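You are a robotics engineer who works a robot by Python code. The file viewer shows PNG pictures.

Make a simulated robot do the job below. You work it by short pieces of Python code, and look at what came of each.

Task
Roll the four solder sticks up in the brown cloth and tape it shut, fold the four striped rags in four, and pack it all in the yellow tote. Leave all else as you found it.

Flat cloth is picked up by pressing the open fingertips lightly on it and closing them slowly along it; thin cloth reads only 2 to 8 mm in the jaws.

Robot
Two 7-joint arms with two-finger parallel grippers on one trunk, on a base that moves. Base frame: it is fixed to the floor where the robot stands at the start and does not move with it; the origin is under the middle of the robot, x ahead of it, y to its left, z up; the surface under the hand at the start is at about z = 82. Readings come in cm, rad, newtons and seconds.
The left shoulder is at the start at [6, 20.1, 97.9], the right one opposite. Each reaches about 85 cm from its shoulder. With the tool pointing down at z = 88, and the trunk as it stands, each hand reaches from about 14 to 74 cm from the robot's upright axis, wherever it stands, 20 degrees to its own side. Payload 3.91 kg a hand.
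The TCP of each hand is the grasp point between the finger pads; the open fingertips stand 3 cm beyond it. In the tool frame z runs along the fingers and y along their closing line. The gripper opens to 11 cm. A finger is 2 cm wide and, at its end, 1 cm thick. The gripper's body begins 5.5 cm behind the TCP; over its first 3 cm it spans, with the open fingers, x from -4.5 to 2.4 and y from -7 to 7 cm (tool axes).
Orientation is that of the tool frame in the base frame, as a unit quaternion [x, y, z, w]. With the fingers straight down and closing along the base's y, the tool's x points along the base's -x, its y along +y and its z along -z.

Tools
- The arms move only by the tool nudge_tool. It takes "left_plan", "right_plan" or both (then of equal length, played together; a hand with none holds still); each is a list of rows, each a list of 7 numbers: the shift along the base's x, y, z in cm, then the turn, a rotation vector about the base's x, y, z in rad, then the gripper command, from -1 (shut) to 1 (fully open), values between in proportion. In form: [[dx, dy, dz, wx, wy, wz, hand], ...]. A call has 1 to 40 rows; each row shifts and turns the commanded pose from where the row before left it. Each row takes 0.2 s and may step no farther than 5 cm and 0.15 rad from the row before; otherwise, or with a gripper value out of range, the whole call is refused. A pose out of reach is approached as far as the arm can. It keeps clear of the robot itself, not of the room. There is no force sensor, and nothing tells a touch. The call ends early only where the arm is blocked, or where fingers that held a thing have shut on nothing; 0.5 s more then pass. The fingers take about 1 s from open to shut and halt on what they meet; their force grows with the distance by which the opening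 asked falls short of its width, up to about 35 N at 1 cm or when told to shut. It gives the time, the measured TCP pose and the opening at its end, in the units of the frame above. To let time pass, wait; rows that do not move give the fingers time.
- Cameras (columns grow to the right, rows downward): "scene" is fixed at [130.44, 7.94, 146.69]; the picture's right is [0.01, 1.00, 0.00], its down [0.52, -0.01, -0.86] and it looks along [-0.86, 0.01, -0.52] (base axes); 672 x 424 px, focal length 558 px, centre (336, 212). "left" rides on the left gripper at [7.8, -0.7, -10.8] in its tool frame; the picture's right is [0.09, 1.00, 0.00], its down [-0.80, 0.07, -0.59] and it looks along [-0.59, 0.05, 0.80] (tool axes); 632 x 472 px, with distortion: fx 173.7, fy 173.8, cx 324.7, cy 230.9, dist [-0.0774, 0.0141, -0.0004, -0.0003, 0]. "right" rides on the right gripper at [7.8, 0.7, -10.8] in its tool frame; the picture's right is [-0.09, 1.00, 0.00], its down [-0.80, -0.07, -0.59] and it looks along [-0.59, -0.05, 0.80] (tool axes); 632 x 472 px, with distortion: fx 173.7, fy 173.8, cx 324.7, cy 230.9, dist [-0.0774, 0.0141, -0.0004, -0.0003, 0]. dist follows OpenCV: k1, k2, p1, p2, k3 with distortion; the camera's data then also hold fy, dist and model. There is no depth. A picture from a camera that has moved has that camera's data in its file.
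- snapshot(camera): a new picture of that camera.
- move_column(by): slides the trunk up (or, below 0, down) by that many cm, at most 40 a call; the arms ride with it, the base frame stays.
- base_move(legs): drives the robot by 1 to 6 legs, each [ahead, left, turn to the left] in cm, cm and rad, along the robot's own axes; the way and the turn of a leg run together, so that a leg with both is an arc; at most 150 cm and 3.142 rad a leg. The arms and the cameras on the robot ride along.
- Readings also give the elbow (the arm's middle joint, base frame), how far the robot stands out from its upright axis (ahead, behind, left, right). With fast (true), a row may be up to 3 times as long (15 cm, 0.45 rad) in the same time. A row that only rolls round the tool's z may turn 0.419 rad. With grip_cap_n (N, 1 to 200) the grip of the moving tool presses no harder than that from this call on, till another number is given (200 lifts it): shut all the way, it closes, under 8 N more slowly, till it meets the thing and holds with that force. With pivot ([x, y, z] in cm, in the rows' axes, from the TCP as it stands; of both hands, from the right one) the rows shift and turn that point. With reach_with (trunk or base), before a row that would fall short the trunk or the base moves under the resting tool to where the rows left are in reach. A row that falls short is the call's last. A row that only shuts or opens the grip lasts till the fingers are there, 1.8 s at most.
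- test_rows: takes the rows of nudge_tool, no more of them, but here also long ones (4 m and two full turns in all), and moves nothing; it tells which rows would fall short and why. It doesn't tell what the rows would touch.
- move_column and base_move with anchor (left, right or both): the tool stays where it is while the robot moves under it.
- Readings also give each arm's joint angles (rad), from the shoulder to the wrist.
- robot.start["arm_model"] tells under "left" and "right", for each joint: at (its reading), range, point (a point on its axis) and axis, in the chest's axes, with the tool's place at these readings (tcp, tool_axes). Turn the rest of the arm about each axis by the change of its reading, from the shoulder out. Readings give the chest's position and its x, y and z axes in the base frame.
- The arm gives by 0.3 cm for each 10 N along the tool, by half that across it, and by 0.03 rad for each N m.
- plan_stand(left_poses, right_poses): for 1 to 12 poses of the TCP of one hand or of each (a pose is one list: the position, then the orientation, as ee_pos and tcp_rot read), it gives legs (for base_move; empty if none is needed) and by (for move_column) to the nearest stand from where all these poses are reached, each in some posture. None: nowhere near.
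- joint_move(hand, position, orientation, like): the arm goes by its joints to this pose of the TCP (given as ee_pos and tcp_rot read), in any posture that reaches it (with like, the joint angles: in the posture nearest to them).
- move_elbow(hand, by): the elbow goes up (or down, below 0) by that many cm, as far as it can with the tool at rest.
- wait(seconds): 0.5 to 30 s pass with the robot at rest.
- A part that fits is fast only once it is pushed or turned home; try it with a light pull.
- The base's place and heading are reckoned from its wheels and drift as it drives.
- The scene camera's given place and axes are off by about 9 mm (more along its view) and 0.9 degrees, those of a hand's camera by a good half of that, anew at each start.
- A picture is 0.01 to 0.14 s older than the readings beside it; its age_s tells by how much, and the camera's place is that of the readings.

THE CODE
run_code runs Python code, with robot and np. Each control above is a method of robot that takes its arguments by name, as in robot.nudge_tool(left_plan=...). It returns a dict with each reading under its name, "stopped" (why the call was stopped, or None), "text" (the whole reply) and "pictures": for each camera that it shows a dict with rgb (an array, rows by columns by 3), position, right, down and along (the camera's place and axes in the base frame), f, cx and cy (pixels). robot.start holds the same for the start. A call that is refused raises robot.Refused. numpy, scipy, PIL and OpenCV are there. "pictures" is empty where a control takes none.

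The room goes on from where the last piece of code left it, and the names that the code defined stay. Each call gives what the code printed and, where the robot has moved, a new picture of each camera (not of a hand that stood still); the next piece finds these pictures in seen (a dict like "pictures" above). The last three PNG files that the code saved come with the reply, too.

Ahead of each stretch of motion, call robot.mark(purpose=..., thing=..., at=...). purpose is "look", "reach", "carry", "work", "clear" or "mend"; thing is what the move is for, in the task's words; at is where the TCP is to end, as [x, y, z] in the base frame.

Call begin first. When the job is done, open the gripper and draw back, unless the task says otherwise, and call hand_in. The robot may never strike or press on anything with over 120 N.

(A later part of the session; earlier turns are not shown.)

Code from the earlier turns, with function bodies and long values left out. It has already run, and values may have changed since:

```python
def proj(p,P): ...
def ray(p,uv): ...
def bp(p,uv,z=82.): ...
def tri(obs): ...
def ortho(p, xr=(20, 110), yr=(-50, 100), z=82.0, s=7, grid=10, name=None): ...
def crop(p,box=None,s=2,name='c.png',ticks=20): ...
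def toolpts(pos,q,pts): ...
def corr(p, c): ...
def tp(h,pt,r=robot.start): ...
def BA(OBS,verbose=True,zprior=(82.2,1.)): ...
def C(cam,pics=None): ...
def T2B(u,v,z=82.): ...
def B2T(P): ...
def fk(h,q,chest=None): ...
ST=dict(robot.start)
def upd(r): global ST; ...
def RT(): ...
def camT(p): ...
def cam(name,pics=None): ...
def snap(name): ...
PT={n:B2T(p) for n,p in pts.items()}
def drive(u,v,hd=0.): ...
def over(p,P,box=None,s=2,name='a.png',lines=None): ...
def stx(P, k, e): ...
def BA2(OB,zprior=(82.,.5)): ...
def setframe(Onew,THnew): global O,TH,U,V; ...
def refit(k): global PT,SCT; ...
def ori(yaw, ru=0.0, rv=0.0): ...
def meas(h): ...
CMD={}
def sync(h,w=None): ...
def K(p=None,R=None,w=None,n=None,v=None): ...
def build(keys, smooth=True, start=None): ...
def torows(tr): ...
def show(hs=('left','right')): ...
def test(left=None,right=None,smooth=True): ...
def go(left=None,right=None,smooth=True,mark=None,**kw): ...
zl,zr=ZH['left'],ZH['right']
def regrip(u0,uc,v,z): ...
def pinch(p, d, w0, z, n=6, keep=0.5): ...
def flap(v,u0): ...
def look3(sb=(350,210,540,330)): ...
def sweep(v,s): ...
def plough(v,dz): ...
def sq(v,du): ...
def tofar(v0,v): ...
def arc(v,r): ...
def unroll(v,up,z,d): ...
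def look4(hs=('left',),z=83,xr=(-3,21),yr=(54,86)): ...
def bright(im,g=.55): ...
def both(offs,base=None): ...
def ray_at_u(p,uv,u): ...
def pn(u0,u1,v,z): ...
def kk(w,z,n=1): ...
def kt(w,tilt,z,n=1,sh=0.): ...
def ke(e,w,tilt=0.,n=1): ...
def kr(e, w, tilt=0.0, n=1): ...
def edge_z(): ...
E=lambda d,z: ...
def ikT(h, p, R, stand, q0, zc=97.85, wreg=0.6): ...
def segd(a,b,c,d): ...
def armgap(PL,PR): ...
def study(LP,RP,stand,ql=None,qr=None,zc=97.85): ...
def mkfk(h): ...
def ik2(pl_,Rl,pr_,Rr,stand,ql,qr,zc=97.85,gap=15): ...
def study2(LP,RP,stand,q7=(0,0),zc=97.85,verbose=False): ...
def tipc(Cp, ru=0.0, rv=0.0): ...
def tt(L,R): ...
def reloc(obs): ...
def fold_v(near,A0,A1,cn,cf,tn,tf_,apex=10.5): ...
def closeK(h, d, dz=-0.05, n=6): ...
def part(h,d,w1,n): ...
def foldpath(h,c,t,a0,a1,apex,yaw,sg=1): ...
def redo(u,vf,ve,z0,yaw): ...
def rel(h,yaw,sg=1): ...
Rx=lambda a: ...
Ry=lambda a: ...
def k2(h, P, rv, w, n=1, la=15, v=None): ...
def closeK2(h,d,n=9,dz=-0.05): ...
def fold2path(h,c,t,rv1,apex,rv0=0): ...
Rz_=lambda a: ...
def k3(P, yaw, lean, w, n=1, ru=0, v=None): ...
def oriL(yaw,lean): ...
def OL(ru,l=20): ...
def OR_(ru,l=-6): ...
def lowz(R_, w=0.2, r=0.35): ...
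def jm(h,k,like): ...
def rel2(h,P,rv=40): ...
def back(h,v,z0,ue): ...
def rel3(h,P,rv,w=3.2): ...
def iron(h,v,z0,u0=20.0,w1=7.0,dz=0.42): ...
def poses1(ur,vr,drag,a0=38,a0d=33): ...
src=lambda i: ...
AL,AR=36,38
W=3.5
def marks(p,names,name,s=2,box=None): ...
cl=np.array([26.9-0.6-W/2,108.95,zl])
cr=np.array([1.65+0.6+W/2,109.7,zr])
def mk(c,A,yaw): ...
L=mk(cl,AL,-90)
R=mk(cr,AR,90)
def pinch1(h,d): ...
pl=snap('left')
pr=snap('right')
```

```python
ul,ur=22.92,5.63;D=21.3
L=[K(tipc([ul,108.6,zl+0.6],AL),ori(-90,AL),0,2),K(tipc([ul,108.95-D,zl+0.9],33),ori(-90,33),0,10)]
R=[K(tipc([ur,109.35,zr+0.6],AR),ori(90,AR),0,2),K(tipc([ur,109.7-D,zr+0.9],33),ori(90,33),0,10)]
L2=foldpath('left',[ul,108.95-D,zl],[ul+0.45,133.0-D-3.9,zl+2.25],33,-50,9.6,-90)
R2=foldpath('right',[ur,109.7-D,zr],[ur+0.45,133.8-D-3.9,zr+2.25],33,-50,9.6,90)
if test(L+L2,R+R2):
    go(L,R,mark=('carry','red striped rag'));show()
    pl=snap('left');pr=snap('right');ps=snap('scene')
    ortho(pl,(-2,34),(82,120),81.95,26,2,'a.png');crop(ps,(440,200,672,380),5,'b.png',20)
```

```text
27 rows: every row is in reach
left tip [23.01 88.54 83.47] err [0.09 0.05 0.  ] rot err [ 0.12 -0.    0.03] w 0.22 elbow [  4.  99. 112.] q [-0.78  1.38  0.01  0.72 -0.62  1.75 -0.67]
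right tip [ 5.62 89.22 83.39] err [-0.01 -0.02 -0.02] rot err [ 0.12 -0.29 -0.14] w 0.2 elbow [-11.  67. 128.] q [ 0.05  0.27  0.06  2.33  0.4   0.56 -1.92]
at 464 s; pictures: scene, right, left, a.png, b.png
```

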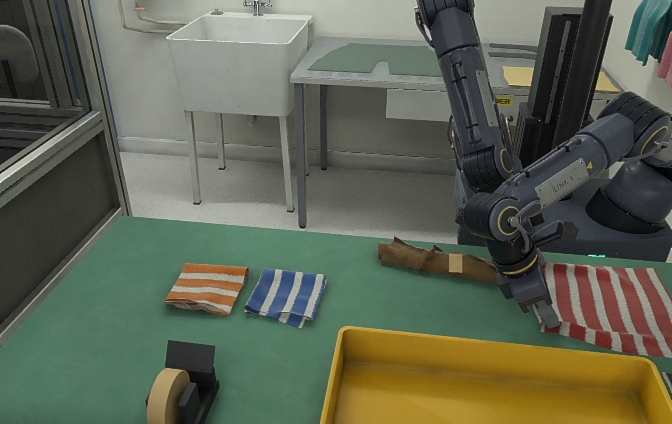

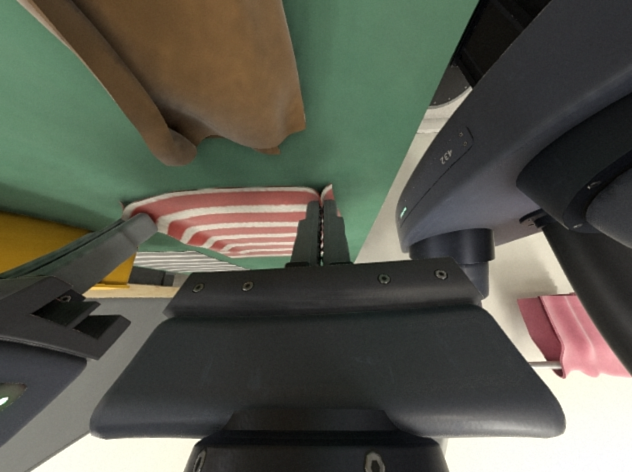

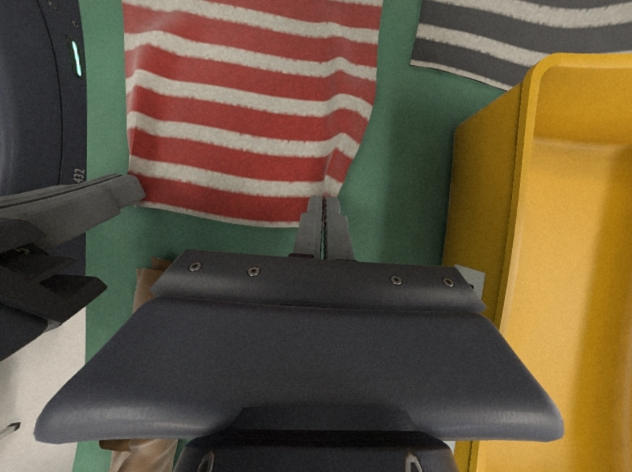

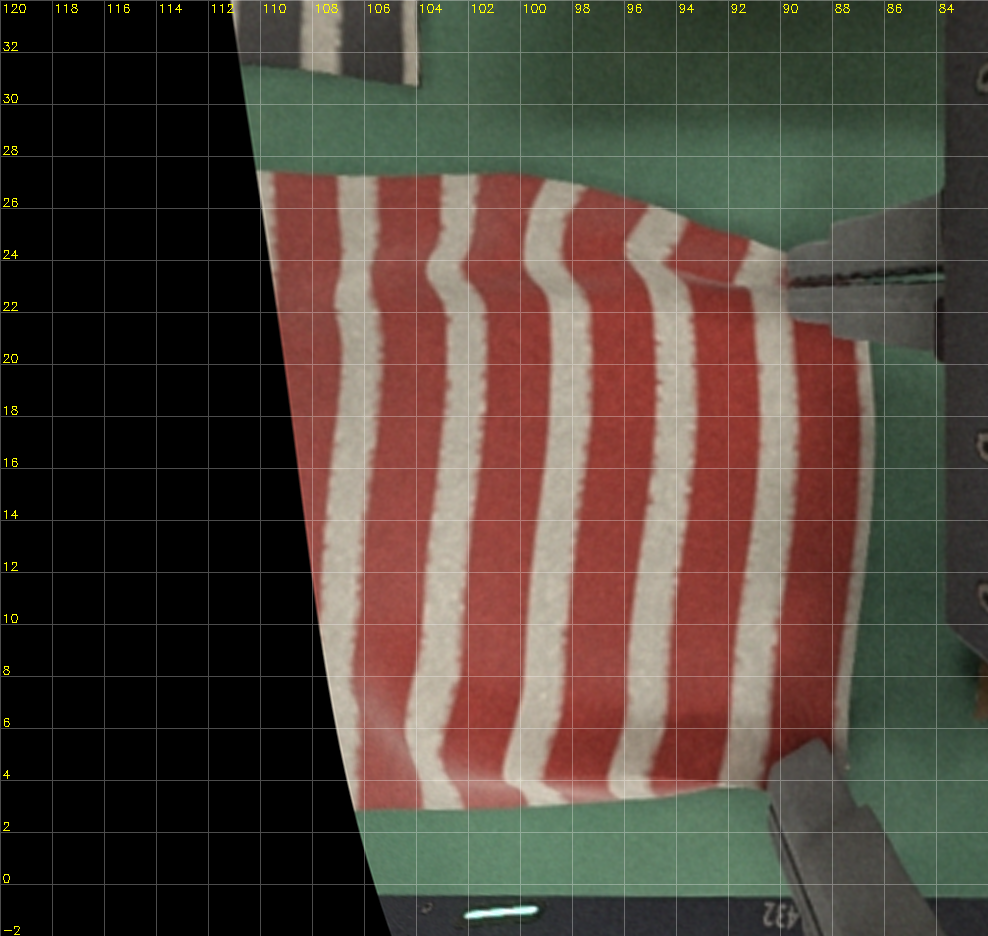

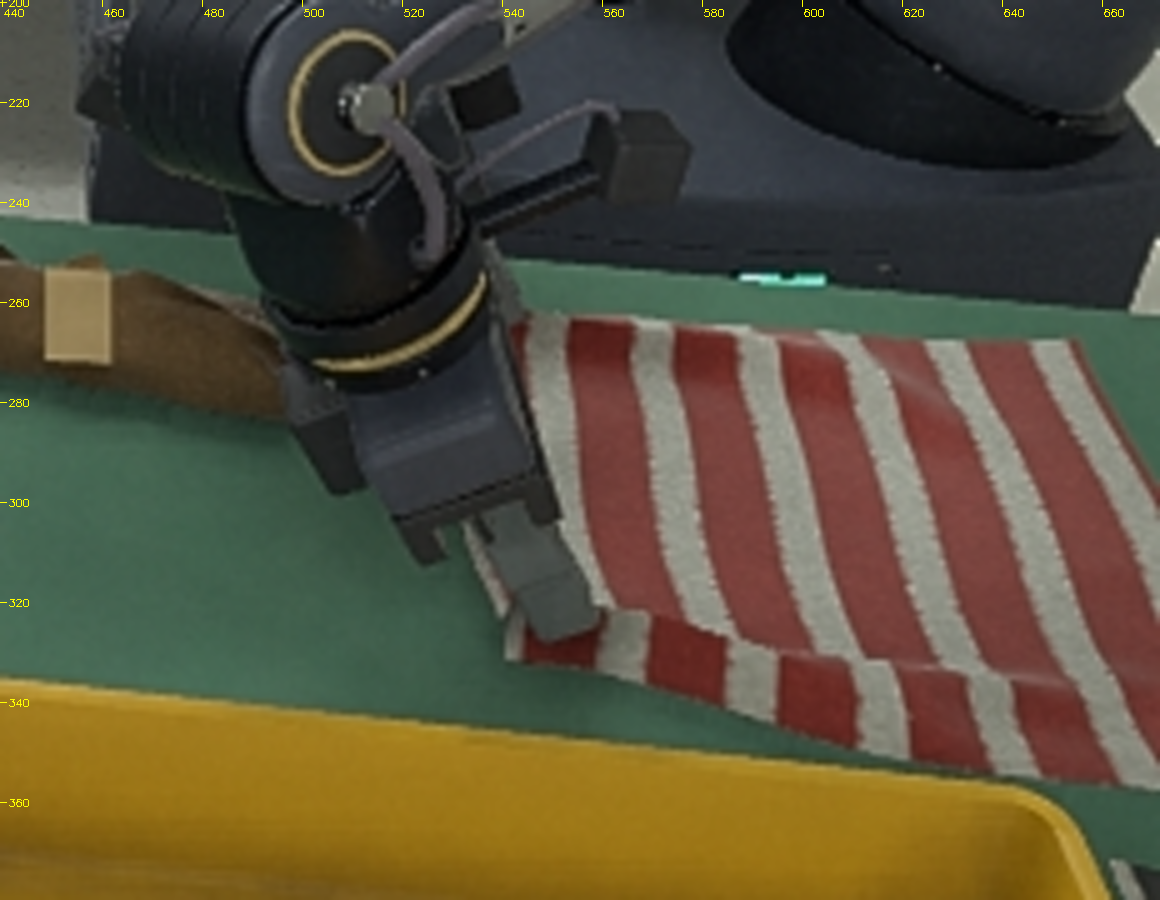

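```python
d=ray(pr,(518,299))[0]
for vv in (130,140,146): print('pink',(pr['position']+d*(vv-pr['position'][1])/d[1]).round(0))
print('NL',bp(ps,(654.7,267.5),81.95),'gNR',bp(pl,(411,65),81.95))
L2=foldpath('left',[ul,108.95-D,zl],[ul+0.45,111.6-3.9,zl+2.25],33,-50,9.7,-90)
R2=foldpath('right',[ur,109.7-D,zr],[ur+0.45,112.4-3.9,zr+2.25],33,-50,9.7,90)
L2[0]['p'][2]+=0.4;R2[0]['p'][2]+=0.4
if test(L2,R2):
    go(L2[:3],R2[:3],mark=('work','red striped rag'));show();print(ST['stands out'])
    pl=snap('left');pr=snap('right');ps=snap('scene')
    ortho(pl,(-2,34),(88,120),81.95,26,2,'a.png');crop(ps,(440,170,672,380),5,'b.png',20)
```

```text
pink [-48. 130.  95.]
pink [-57. 140.  96.]
pink [-63. 146.  97.]
NL [  2.33 112.05  81.95] gNR [ 30.86 103.86  81.95]
15 rows: every row is in reach
left tip [23.23 99.11 91.4 ] err [0.07 0.08 0.  ] rot err [-0.04 -0.22  0.05] w 0.22 elbow [  0. 125. 124.] q [-0.17  0.64  0.31  1.52 -0.25  1.03 -1.02]
right tip [ 5.85 99.8  91.3 ] err [-0.01  0.   -0.04] rot err [-0.02 -0.38  0.08] w 0.2 elbow [ -9.  84. 129.] q [-0.97  0.62 -0.09  1.76 -0.37  1.32 -0.49]
[55.0, 29.0, 34.0, 30.0]
at 467 s; pictures: scene, right, left, a.png, b.png
```

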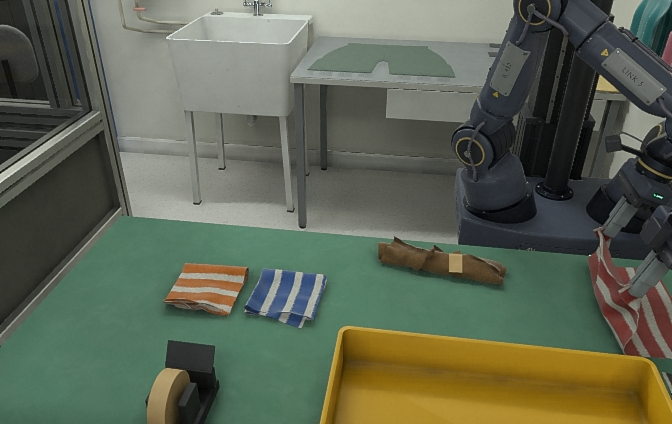

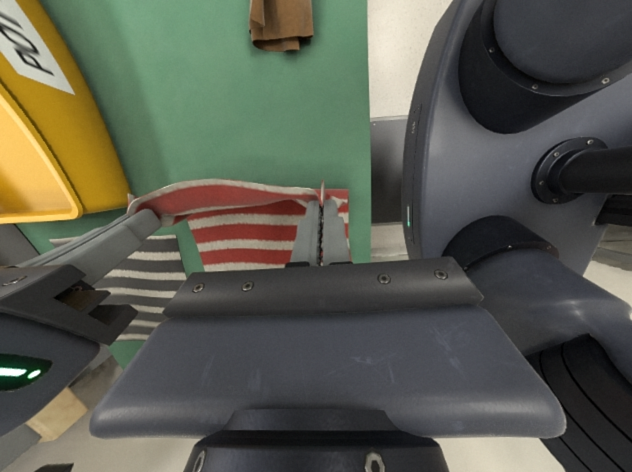

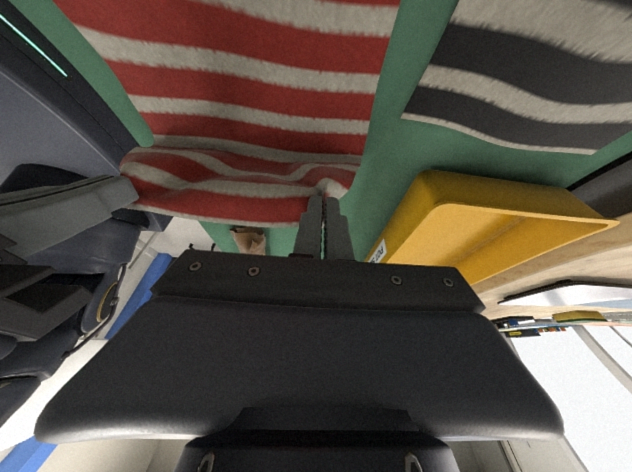

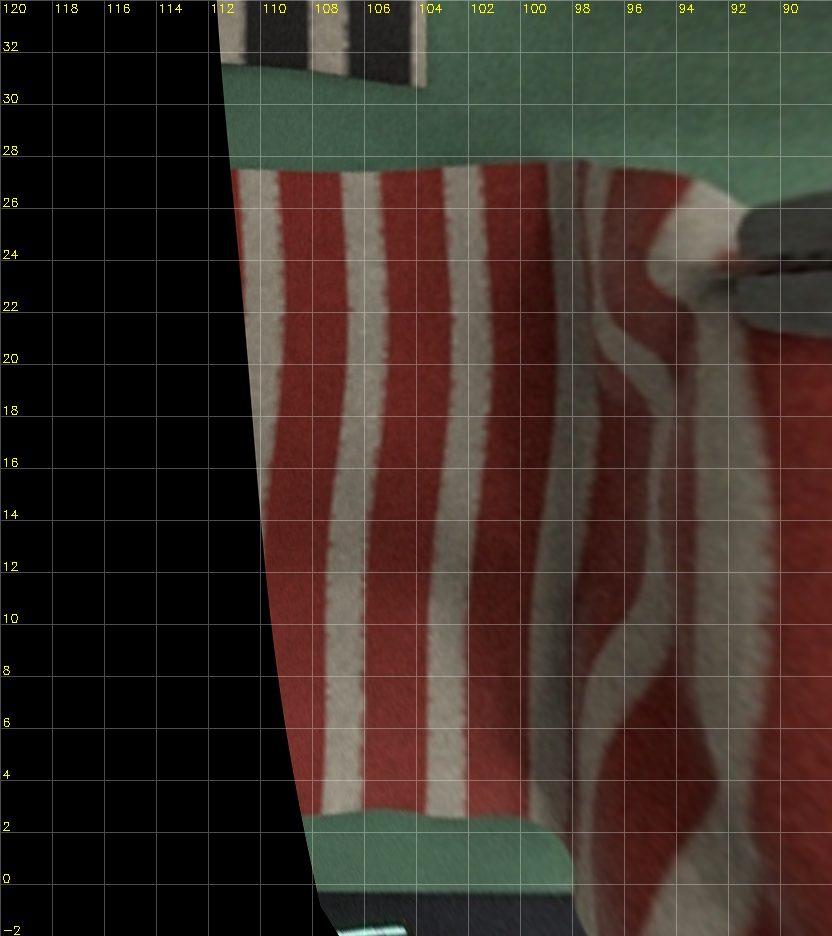

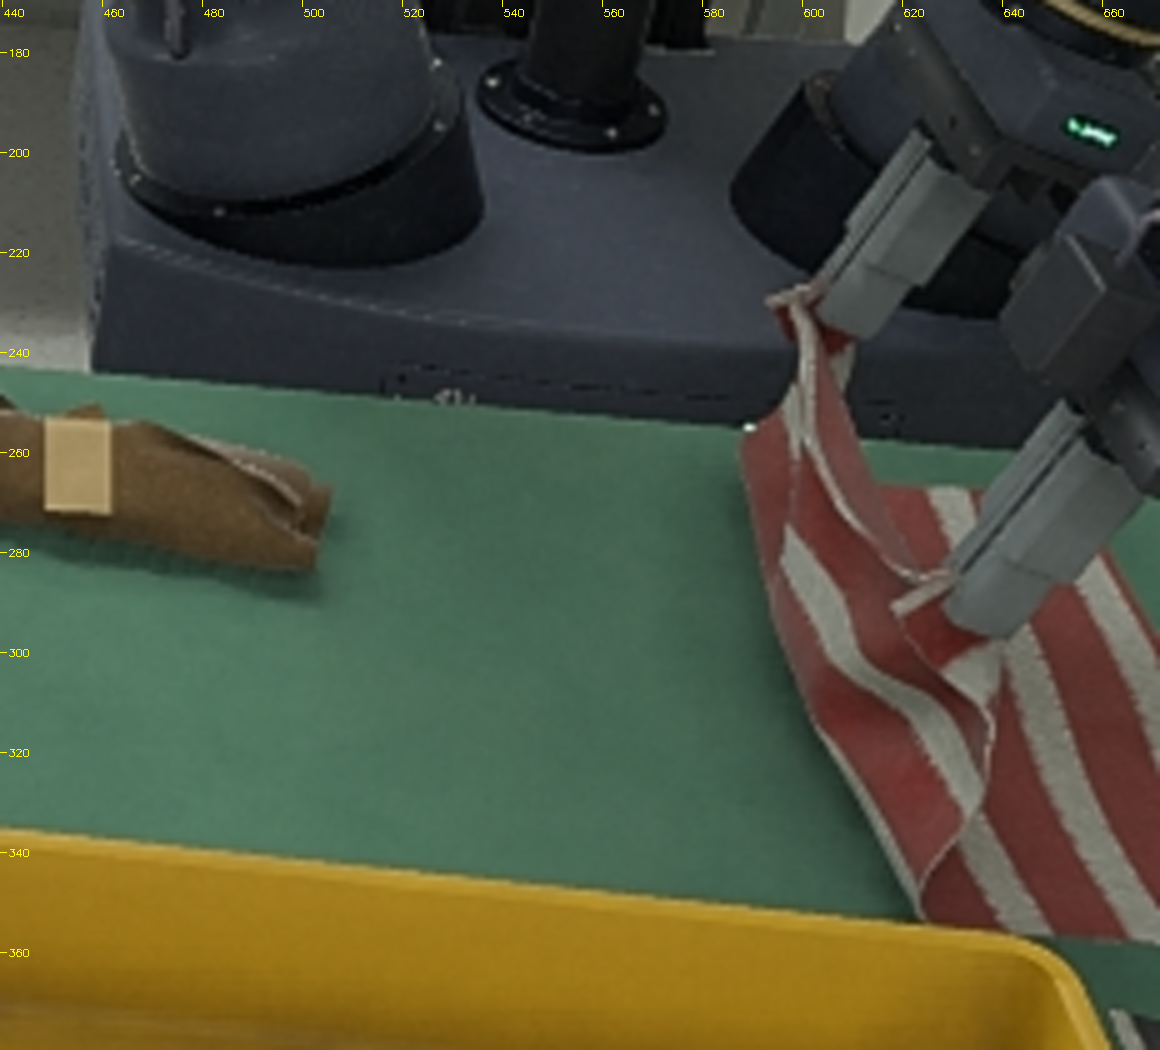

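```python
L2=foldpath('left',[ul,108.95-D,zl],[ul+0.75,111.25-3.9,zl+2.25],33,-50,9.7,-90)
R2=foldpath('right',[ur,109.7-D,zr],[ur+0.75,112.15-3.9,zr+2.25],33,-50,9.7,90)
L2[4]['n']=4
if test(L2[3:],R2[3:]):
    go(L2[3:],R2[3:],mark=('work','red striped rag'));show();print(ST['stands out'])
    pl=snap('left');pr=snap('right');ps=snap('scene')
    ortho(pl,(-2,34),(92,120),82.1,26,2,'a.png');crop(ps,(520,200,672,380),6,'b.png',20);crop(pr,(130,60,430,280),4,'c.png',20)
```

```text
7 rows: every row is in reach
left tip [ 23.72 108.05  83.53] err [0.05 0.06 0.03] rot err [-0.21 -0.23  0.03] w 0.22 elbow [  1. 139. 116.] q [ 0.56  0.8   0.6   1.66  0.14  0.84 -1.77]
right tip [  6.4  108.96  83.39] err [ 0.02  0.07 -0.06] rot err [-0.16  0.06  0.08] w 0.2 elbow [ -5. 103. 116.] q [-1.11  1.32 -0.12  1.13 -0.42  1.8  -0.39]
[55.0, 29.0, 48.0, 29.0]
at 469 s; pictures: scene, right, left, a.png, b.png, c.png
```

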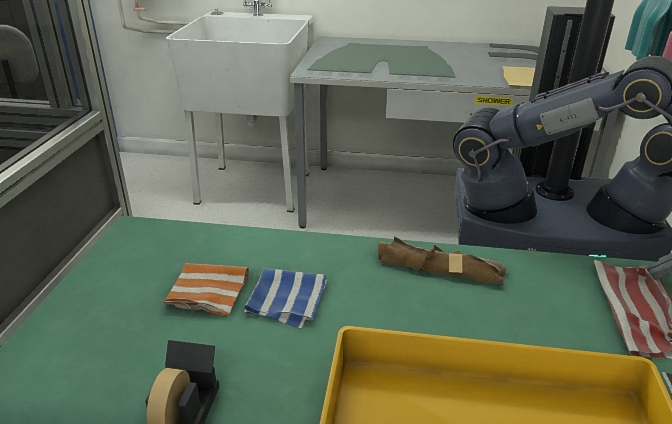

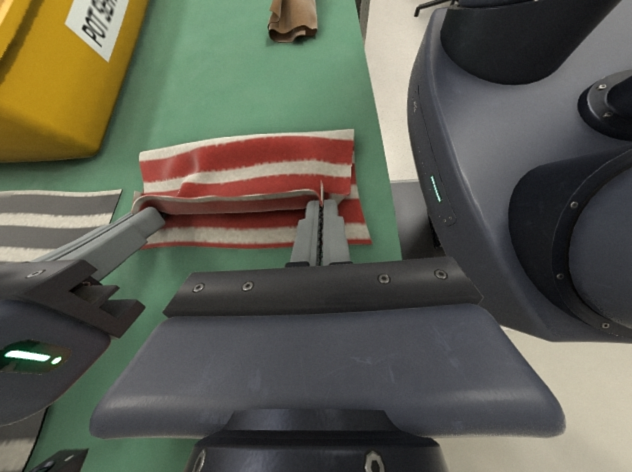

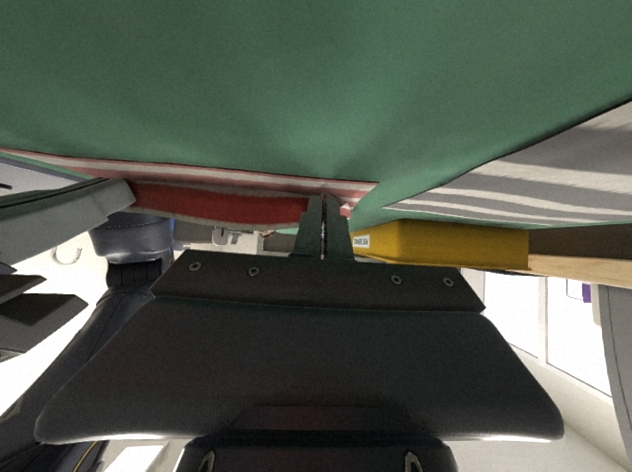

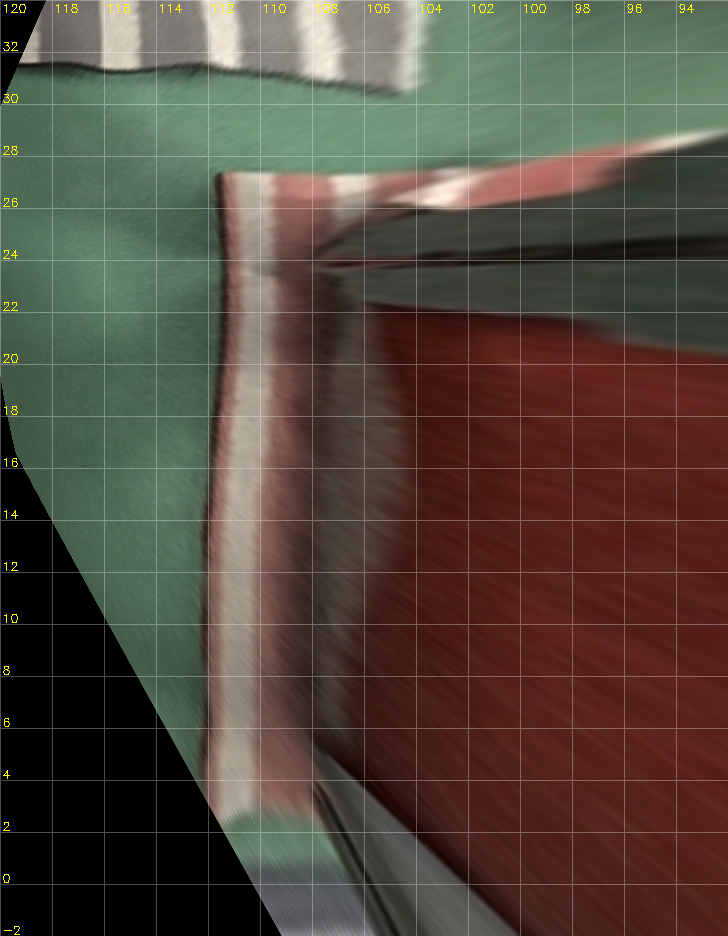

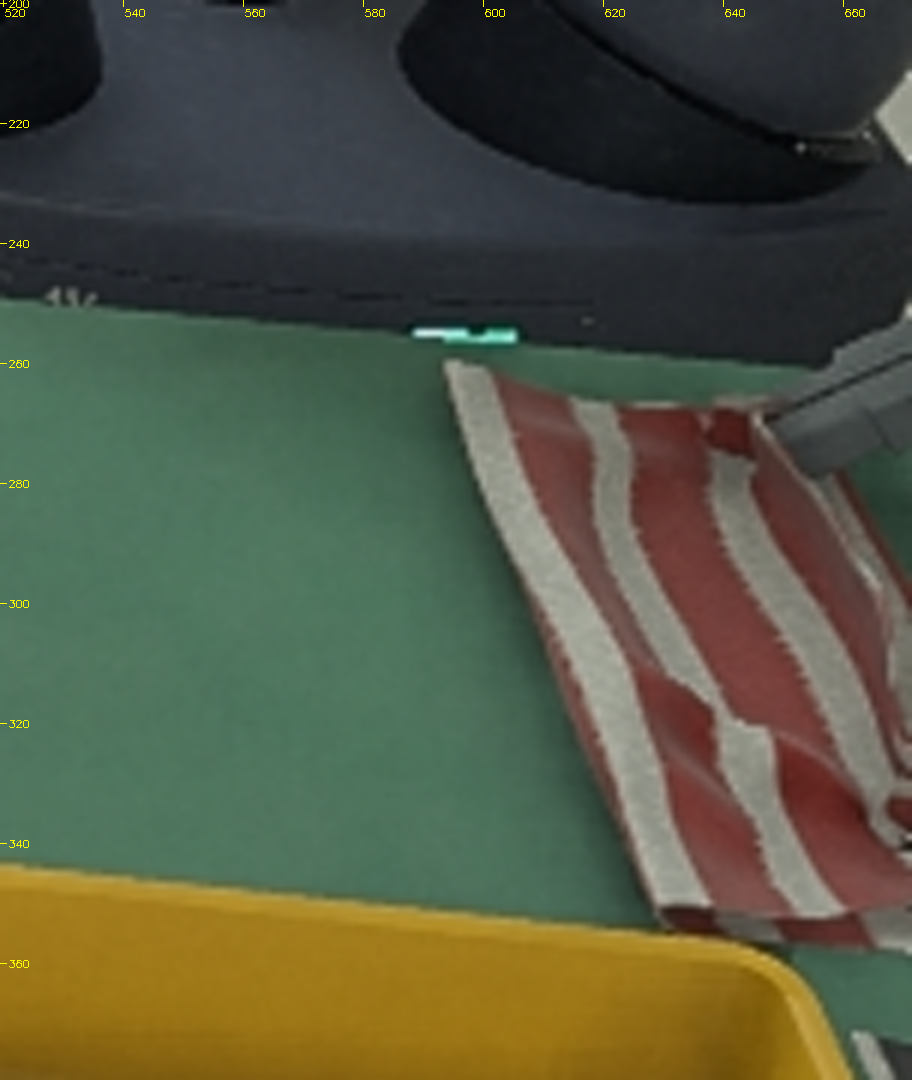

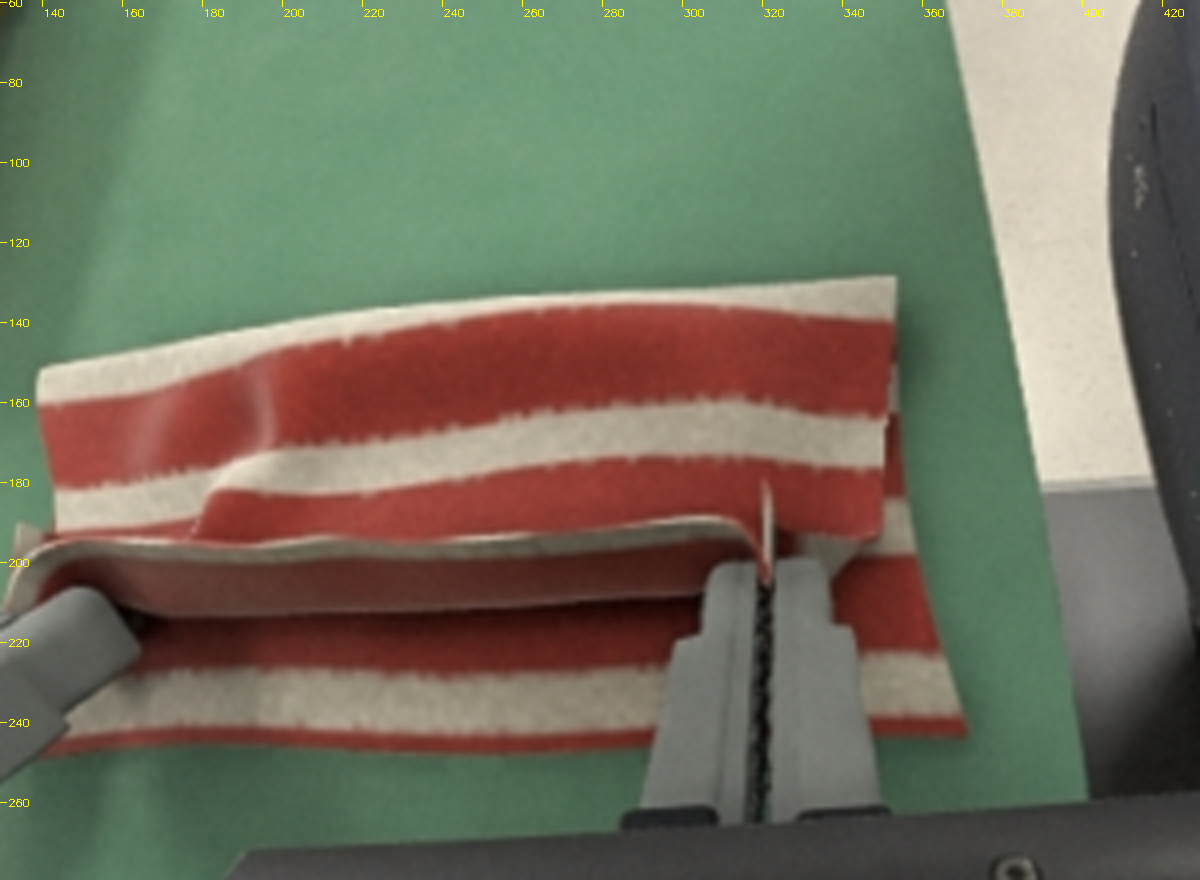

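```python
p,R_,_=meas('left');robot.mark(purpose='clear',thing='red striped rag',at=[float(x) for x in T2B(*(p-3*R_[:,2])).round(1)])
r=upd(robot.move_elbow(hand='left',by=4));print(r['text'][:150]);show();print(ST['stands out'])
L=rel('left',-90);R=rel('right',90)
test(L,R)
```

```text
t: 470.4
left_ee_pos: [64.98, 68.95, 85.4]
left_tcp_rot: [0.684, 0.594, -0.319, 0.278]
left_gripper_width: 0.22
left_joint angles: [0.316, 0.724, 0.24
left tip [ 23.7  108.08  83.47] err [ 0.03  0.08 -0.03] rot err [-0.07 -0.08 -0.04] w 0.22 elbow [  1. 134. 119.] q [ 0.32  0.72  0.24  1.66  0.47  0.9  -2.02]
right tip [  6.41 108.95  83.38] err [ 0.03  0.05 -0.06] rot err [-0.01  0.07  0.07] w 0.2 elbow [ -5. 103. 116.] q [-1.11  1.32 -0.12  1.13 -0.42  1.8  -0.39]
[55.0, 29.0, 43.0, 30.0]
9 rows: every row is in reach
at 470 s; pictures: scene
```

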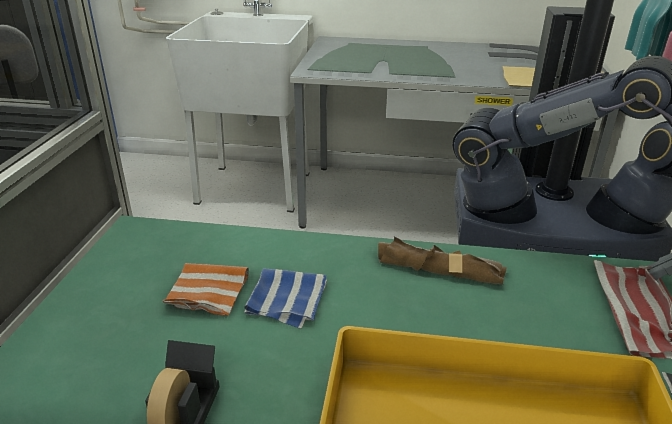

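```python
go(L[:2],R[:2],mark=('clear','red striped rag'));print(ST['stands out'])
if ST['stands out'][2]<=46.5:
    go(L[2:],R[2:],mark=('clear','red striped rag'));print(ST['stands out'])
show()
pl=snap('left');pr=snap('right');ps=snap('scene')
ortho(pl,(-2,34),(92,120),82.1,26,2,'a.png');crop(ps,(520,200,672,380),6,'b.png',20);ortho(pr,(-2,34),(92,120),82.1,26,2,'c.png')
```

```text
[55.0, 29.0, 43.0, 29.0]
[55.0, 29.0, 36.0, 30.0]
left tip [ 23.73 114.05  88.57] err [0.06 0.06 0.07] rot err [-0.18  0.17  0.13] w 3.4 elbow [ -3. 128. 126.] q [-0.04  0.52 -0.    1.6   0.    1.03 -1.54]
right tip [  6.38 114.99  88.35] err [ 0.    0.1  -0.09] rot err [0.07 0.1  0.14] w 3.4 elbow [ -6.  97. 123.] q [-1.06  1.04 -0.01  1.24 -0.32  1.49 -0.39]
at 474 s; pictures: scene, right, left, a.png, b.png, c.png
```

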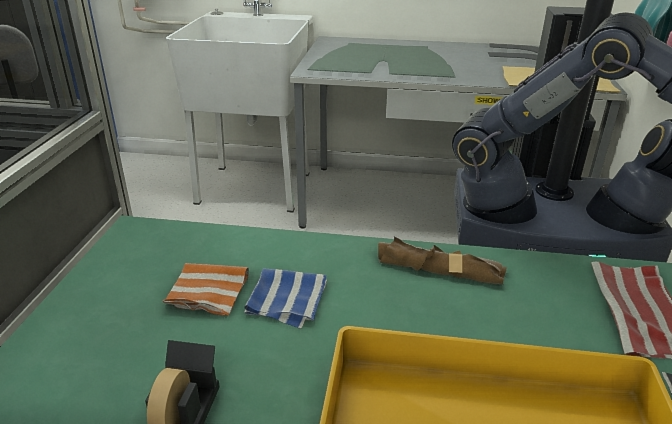

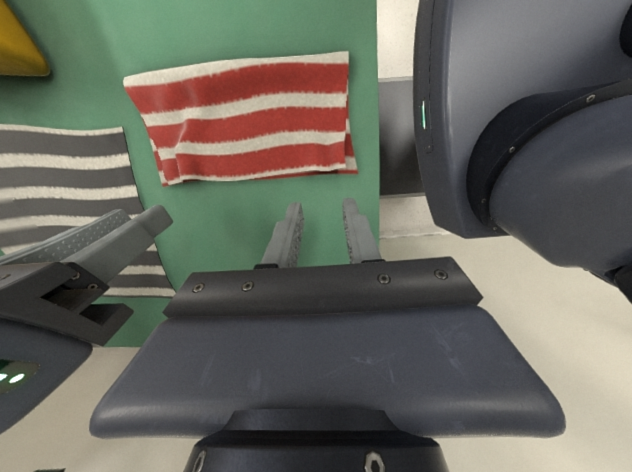

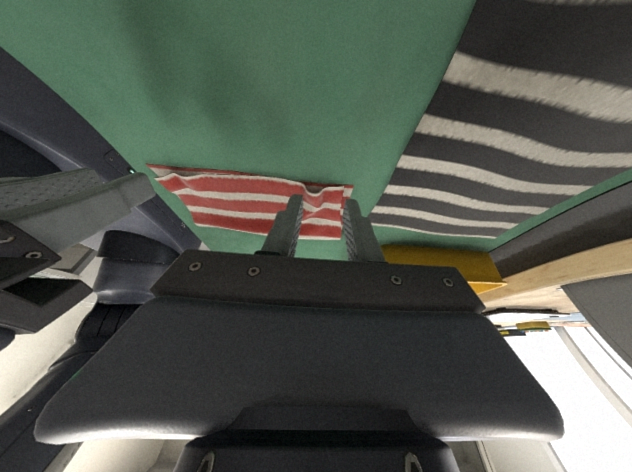

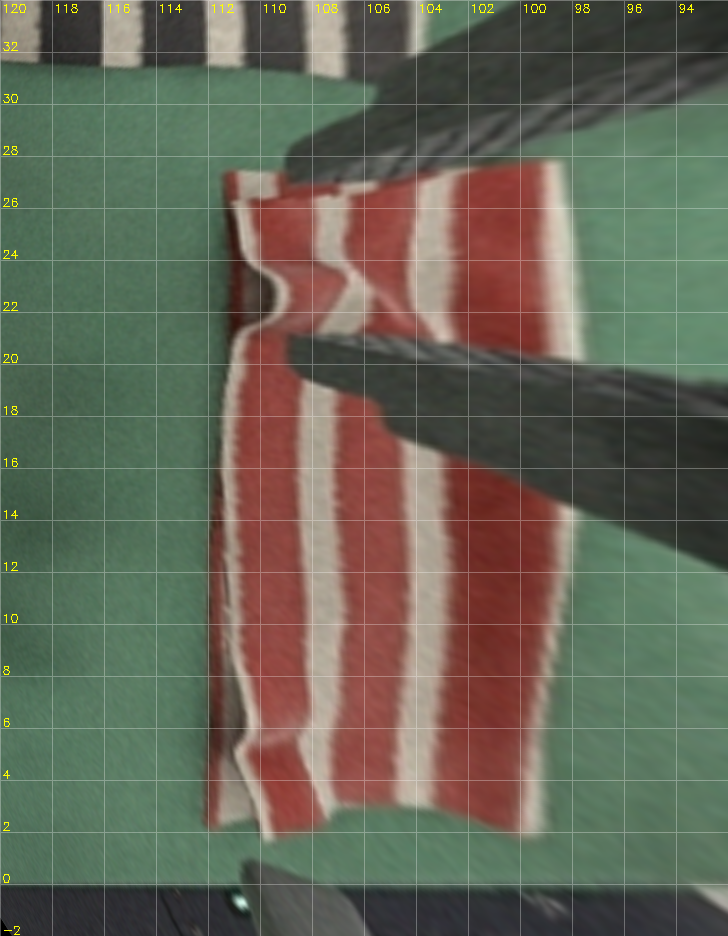

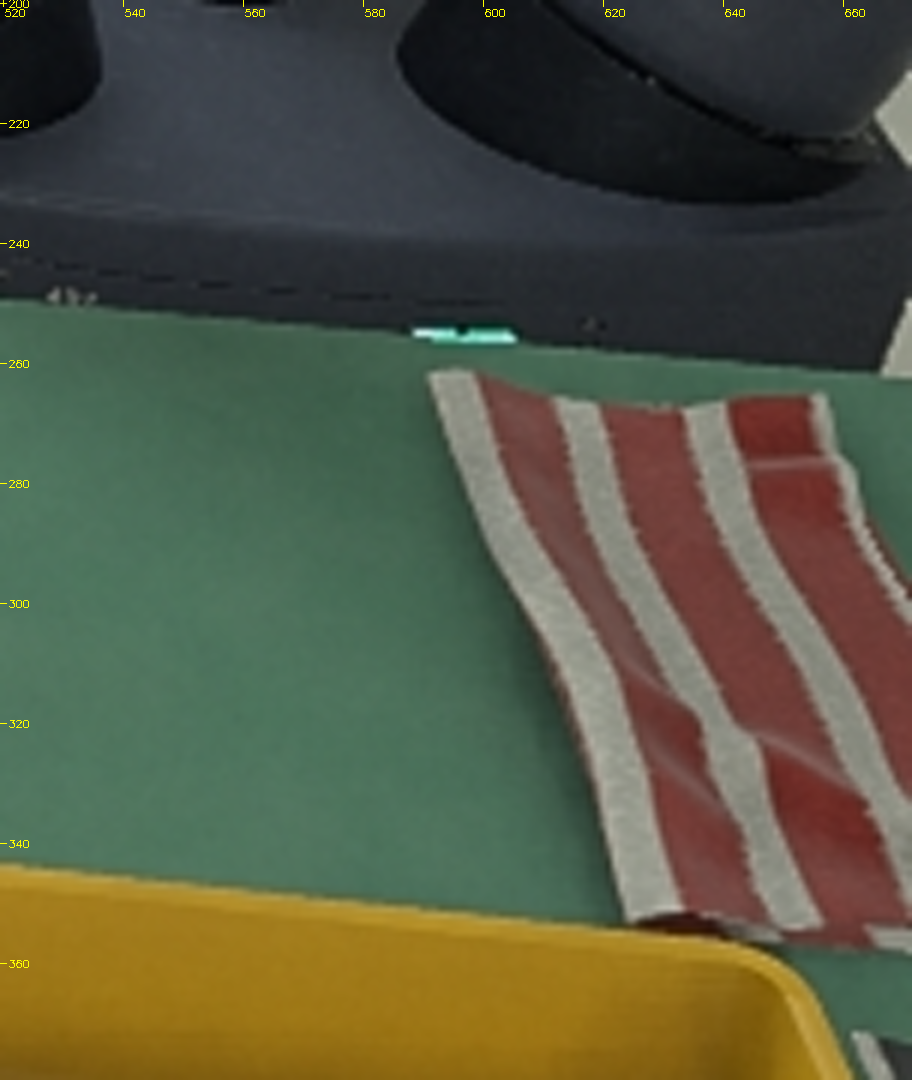

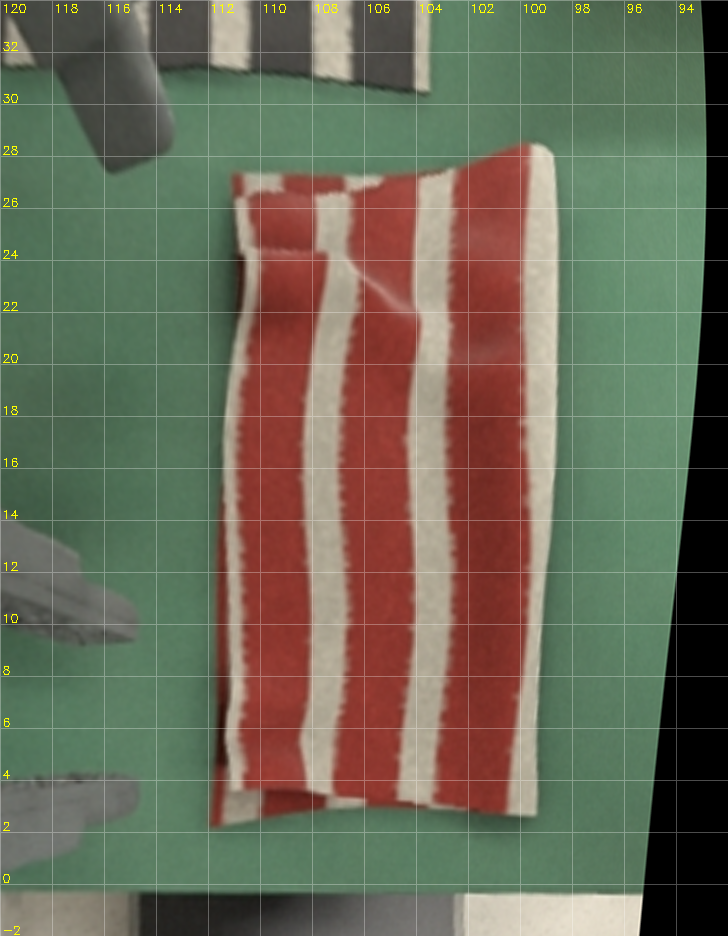

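```python
W=4.3
pL=np.array([2.2+W/2,110.4,zl]);pR=np.array([2.42+W/2,100.9,zr])
L=[K([19,113.3,88],ori(-90,-18),3.9,4),k2('left',pL+[0.2,0.1,2.4],-3.2,W,5),k2('left',pL+[0,0,-0.03],-3.2,W,4)]
R=[K([5.4,104,87.5],ori(90,8),3.9,4),k2('right',pR+[0,0,2.4],-3.2,W,5),k2('right',pR+[0,0,-0.03],-3.2,W,4)]
if test(L,R):
    go(L,R,mark=('reach','red striped rag'));show()
    pl=snap('left');pr=snap('right')
    crop(pl,(230,130,420,260),6,'a.png',20);crop(pr,(230,130,420,260),6,'b.png',20)
```

```text
13 rows: every row is in reach
left tip [  4.33 109.43  82.41] err [-0.   -0.    0.16] rot err [0.06 0.05 0.21] w 4.3 elbow [-12. 128. 129.] q [-0.25  0.24 -0.    2.38 -0.21  0.49 -1.16]
right tip [  4.58 101.88  82.39] err [0.02 0.01 0.2 ] rot err [-0.1  -0.19  0.09] w 4.39 elbow [ -6.  78. 129.] q [-0.66  0.52  0.03  2.2  -0.29  0.45 -0.64]
at 477 s; pictures: scene, right, left, a.png, b.png
```

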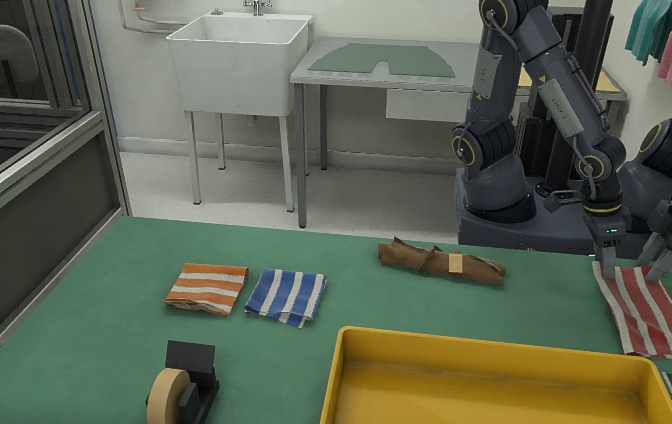

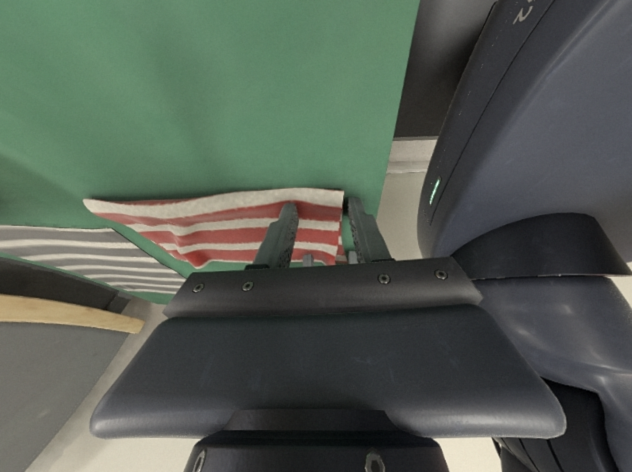

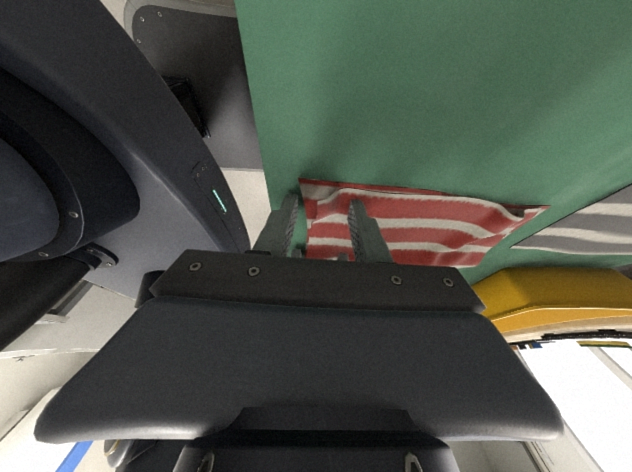

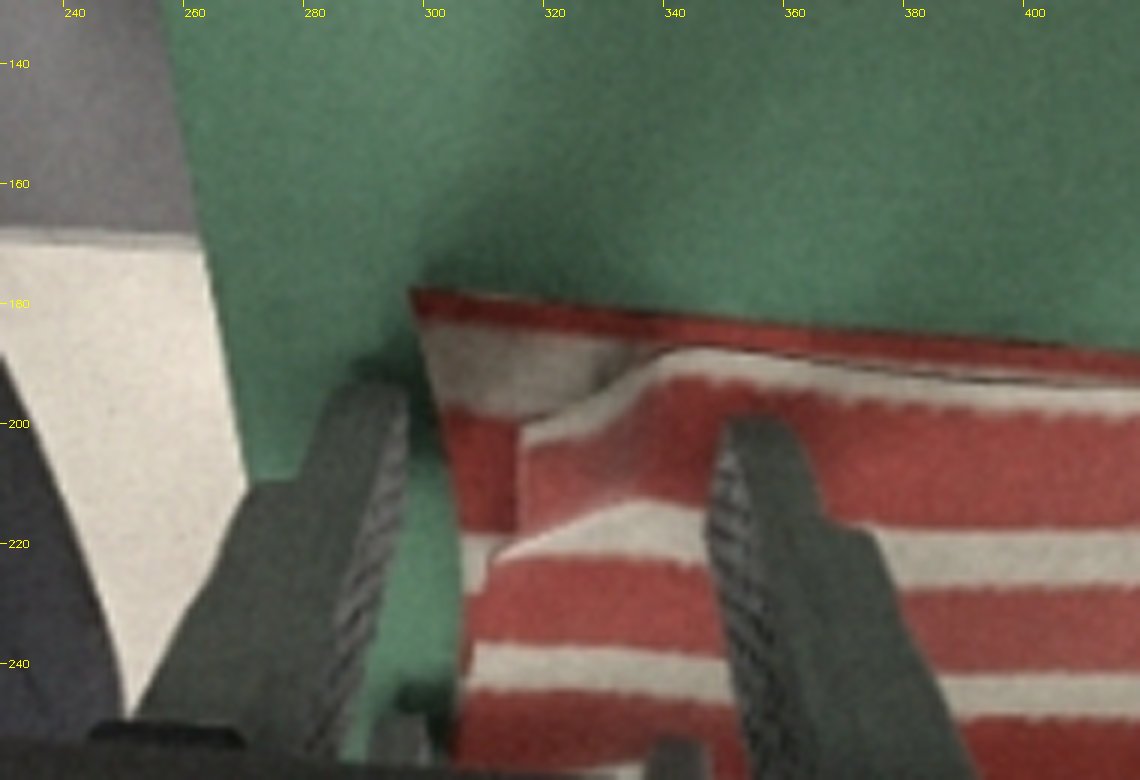

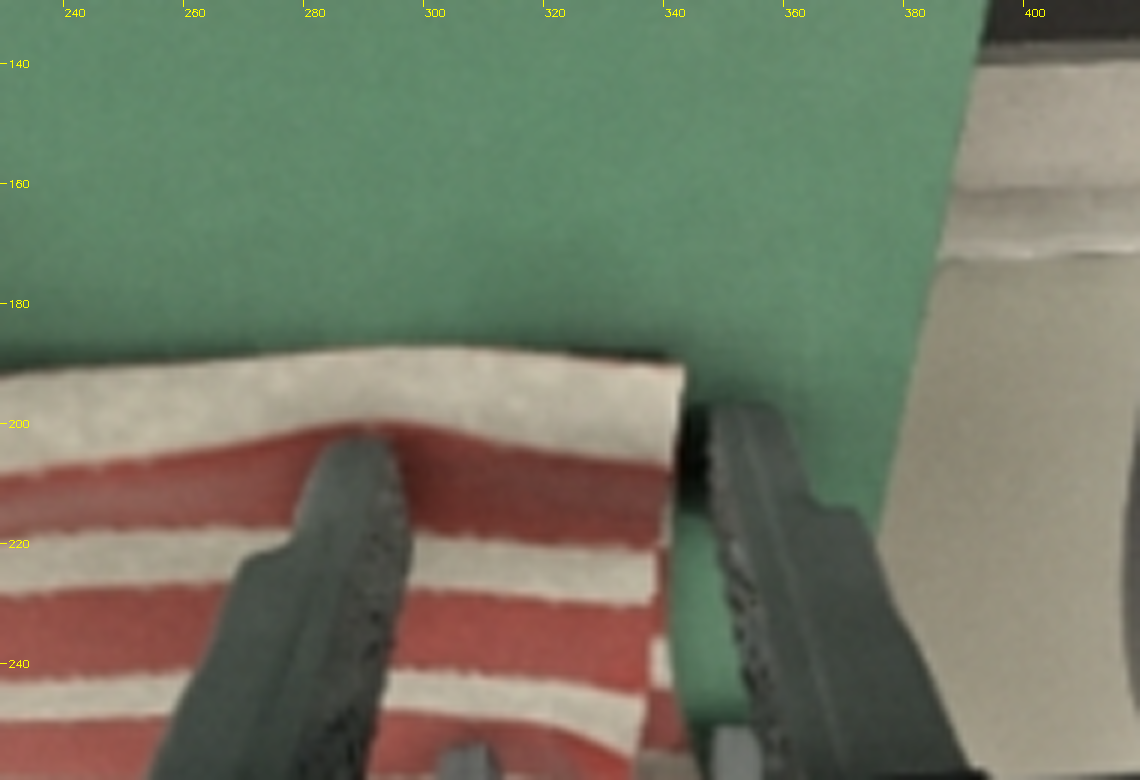

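```python
go(closeK2('left',[1,0,0],10,-0.02),closeK2('right',[1,0,0],10,-0.02),smooth=False,mark=('reach','red striped rag'));show()
pl=snap('left');pr=snap('right')
crop(pl,(250,150,410,250),7,'a.png',20);crop(pr,(240,150,400,250),7,'b.png',20)
```

```text
left tip [  6.05 109.48  82.45] err [-0.24  0.04  0.17] rot err [0.2  0.36 0.01] w 0.47 elbow [-11. 128. 129.] q [-0.22  0.28  0.    2.32 -0.2   0.52 -1.19]
right tip [  6.26 101.91  82.36] err [-0.25  0.05  0.14] rot err [ 0.04 -0.04  0.28] w 0.47 elbow [ -5.  78. 128.] q [-0.6   0.54  0.05  2.15 -0.28  0.48 -0.7 ]
at 480 s; pictures: scene, right, left, a.png, b.png
```

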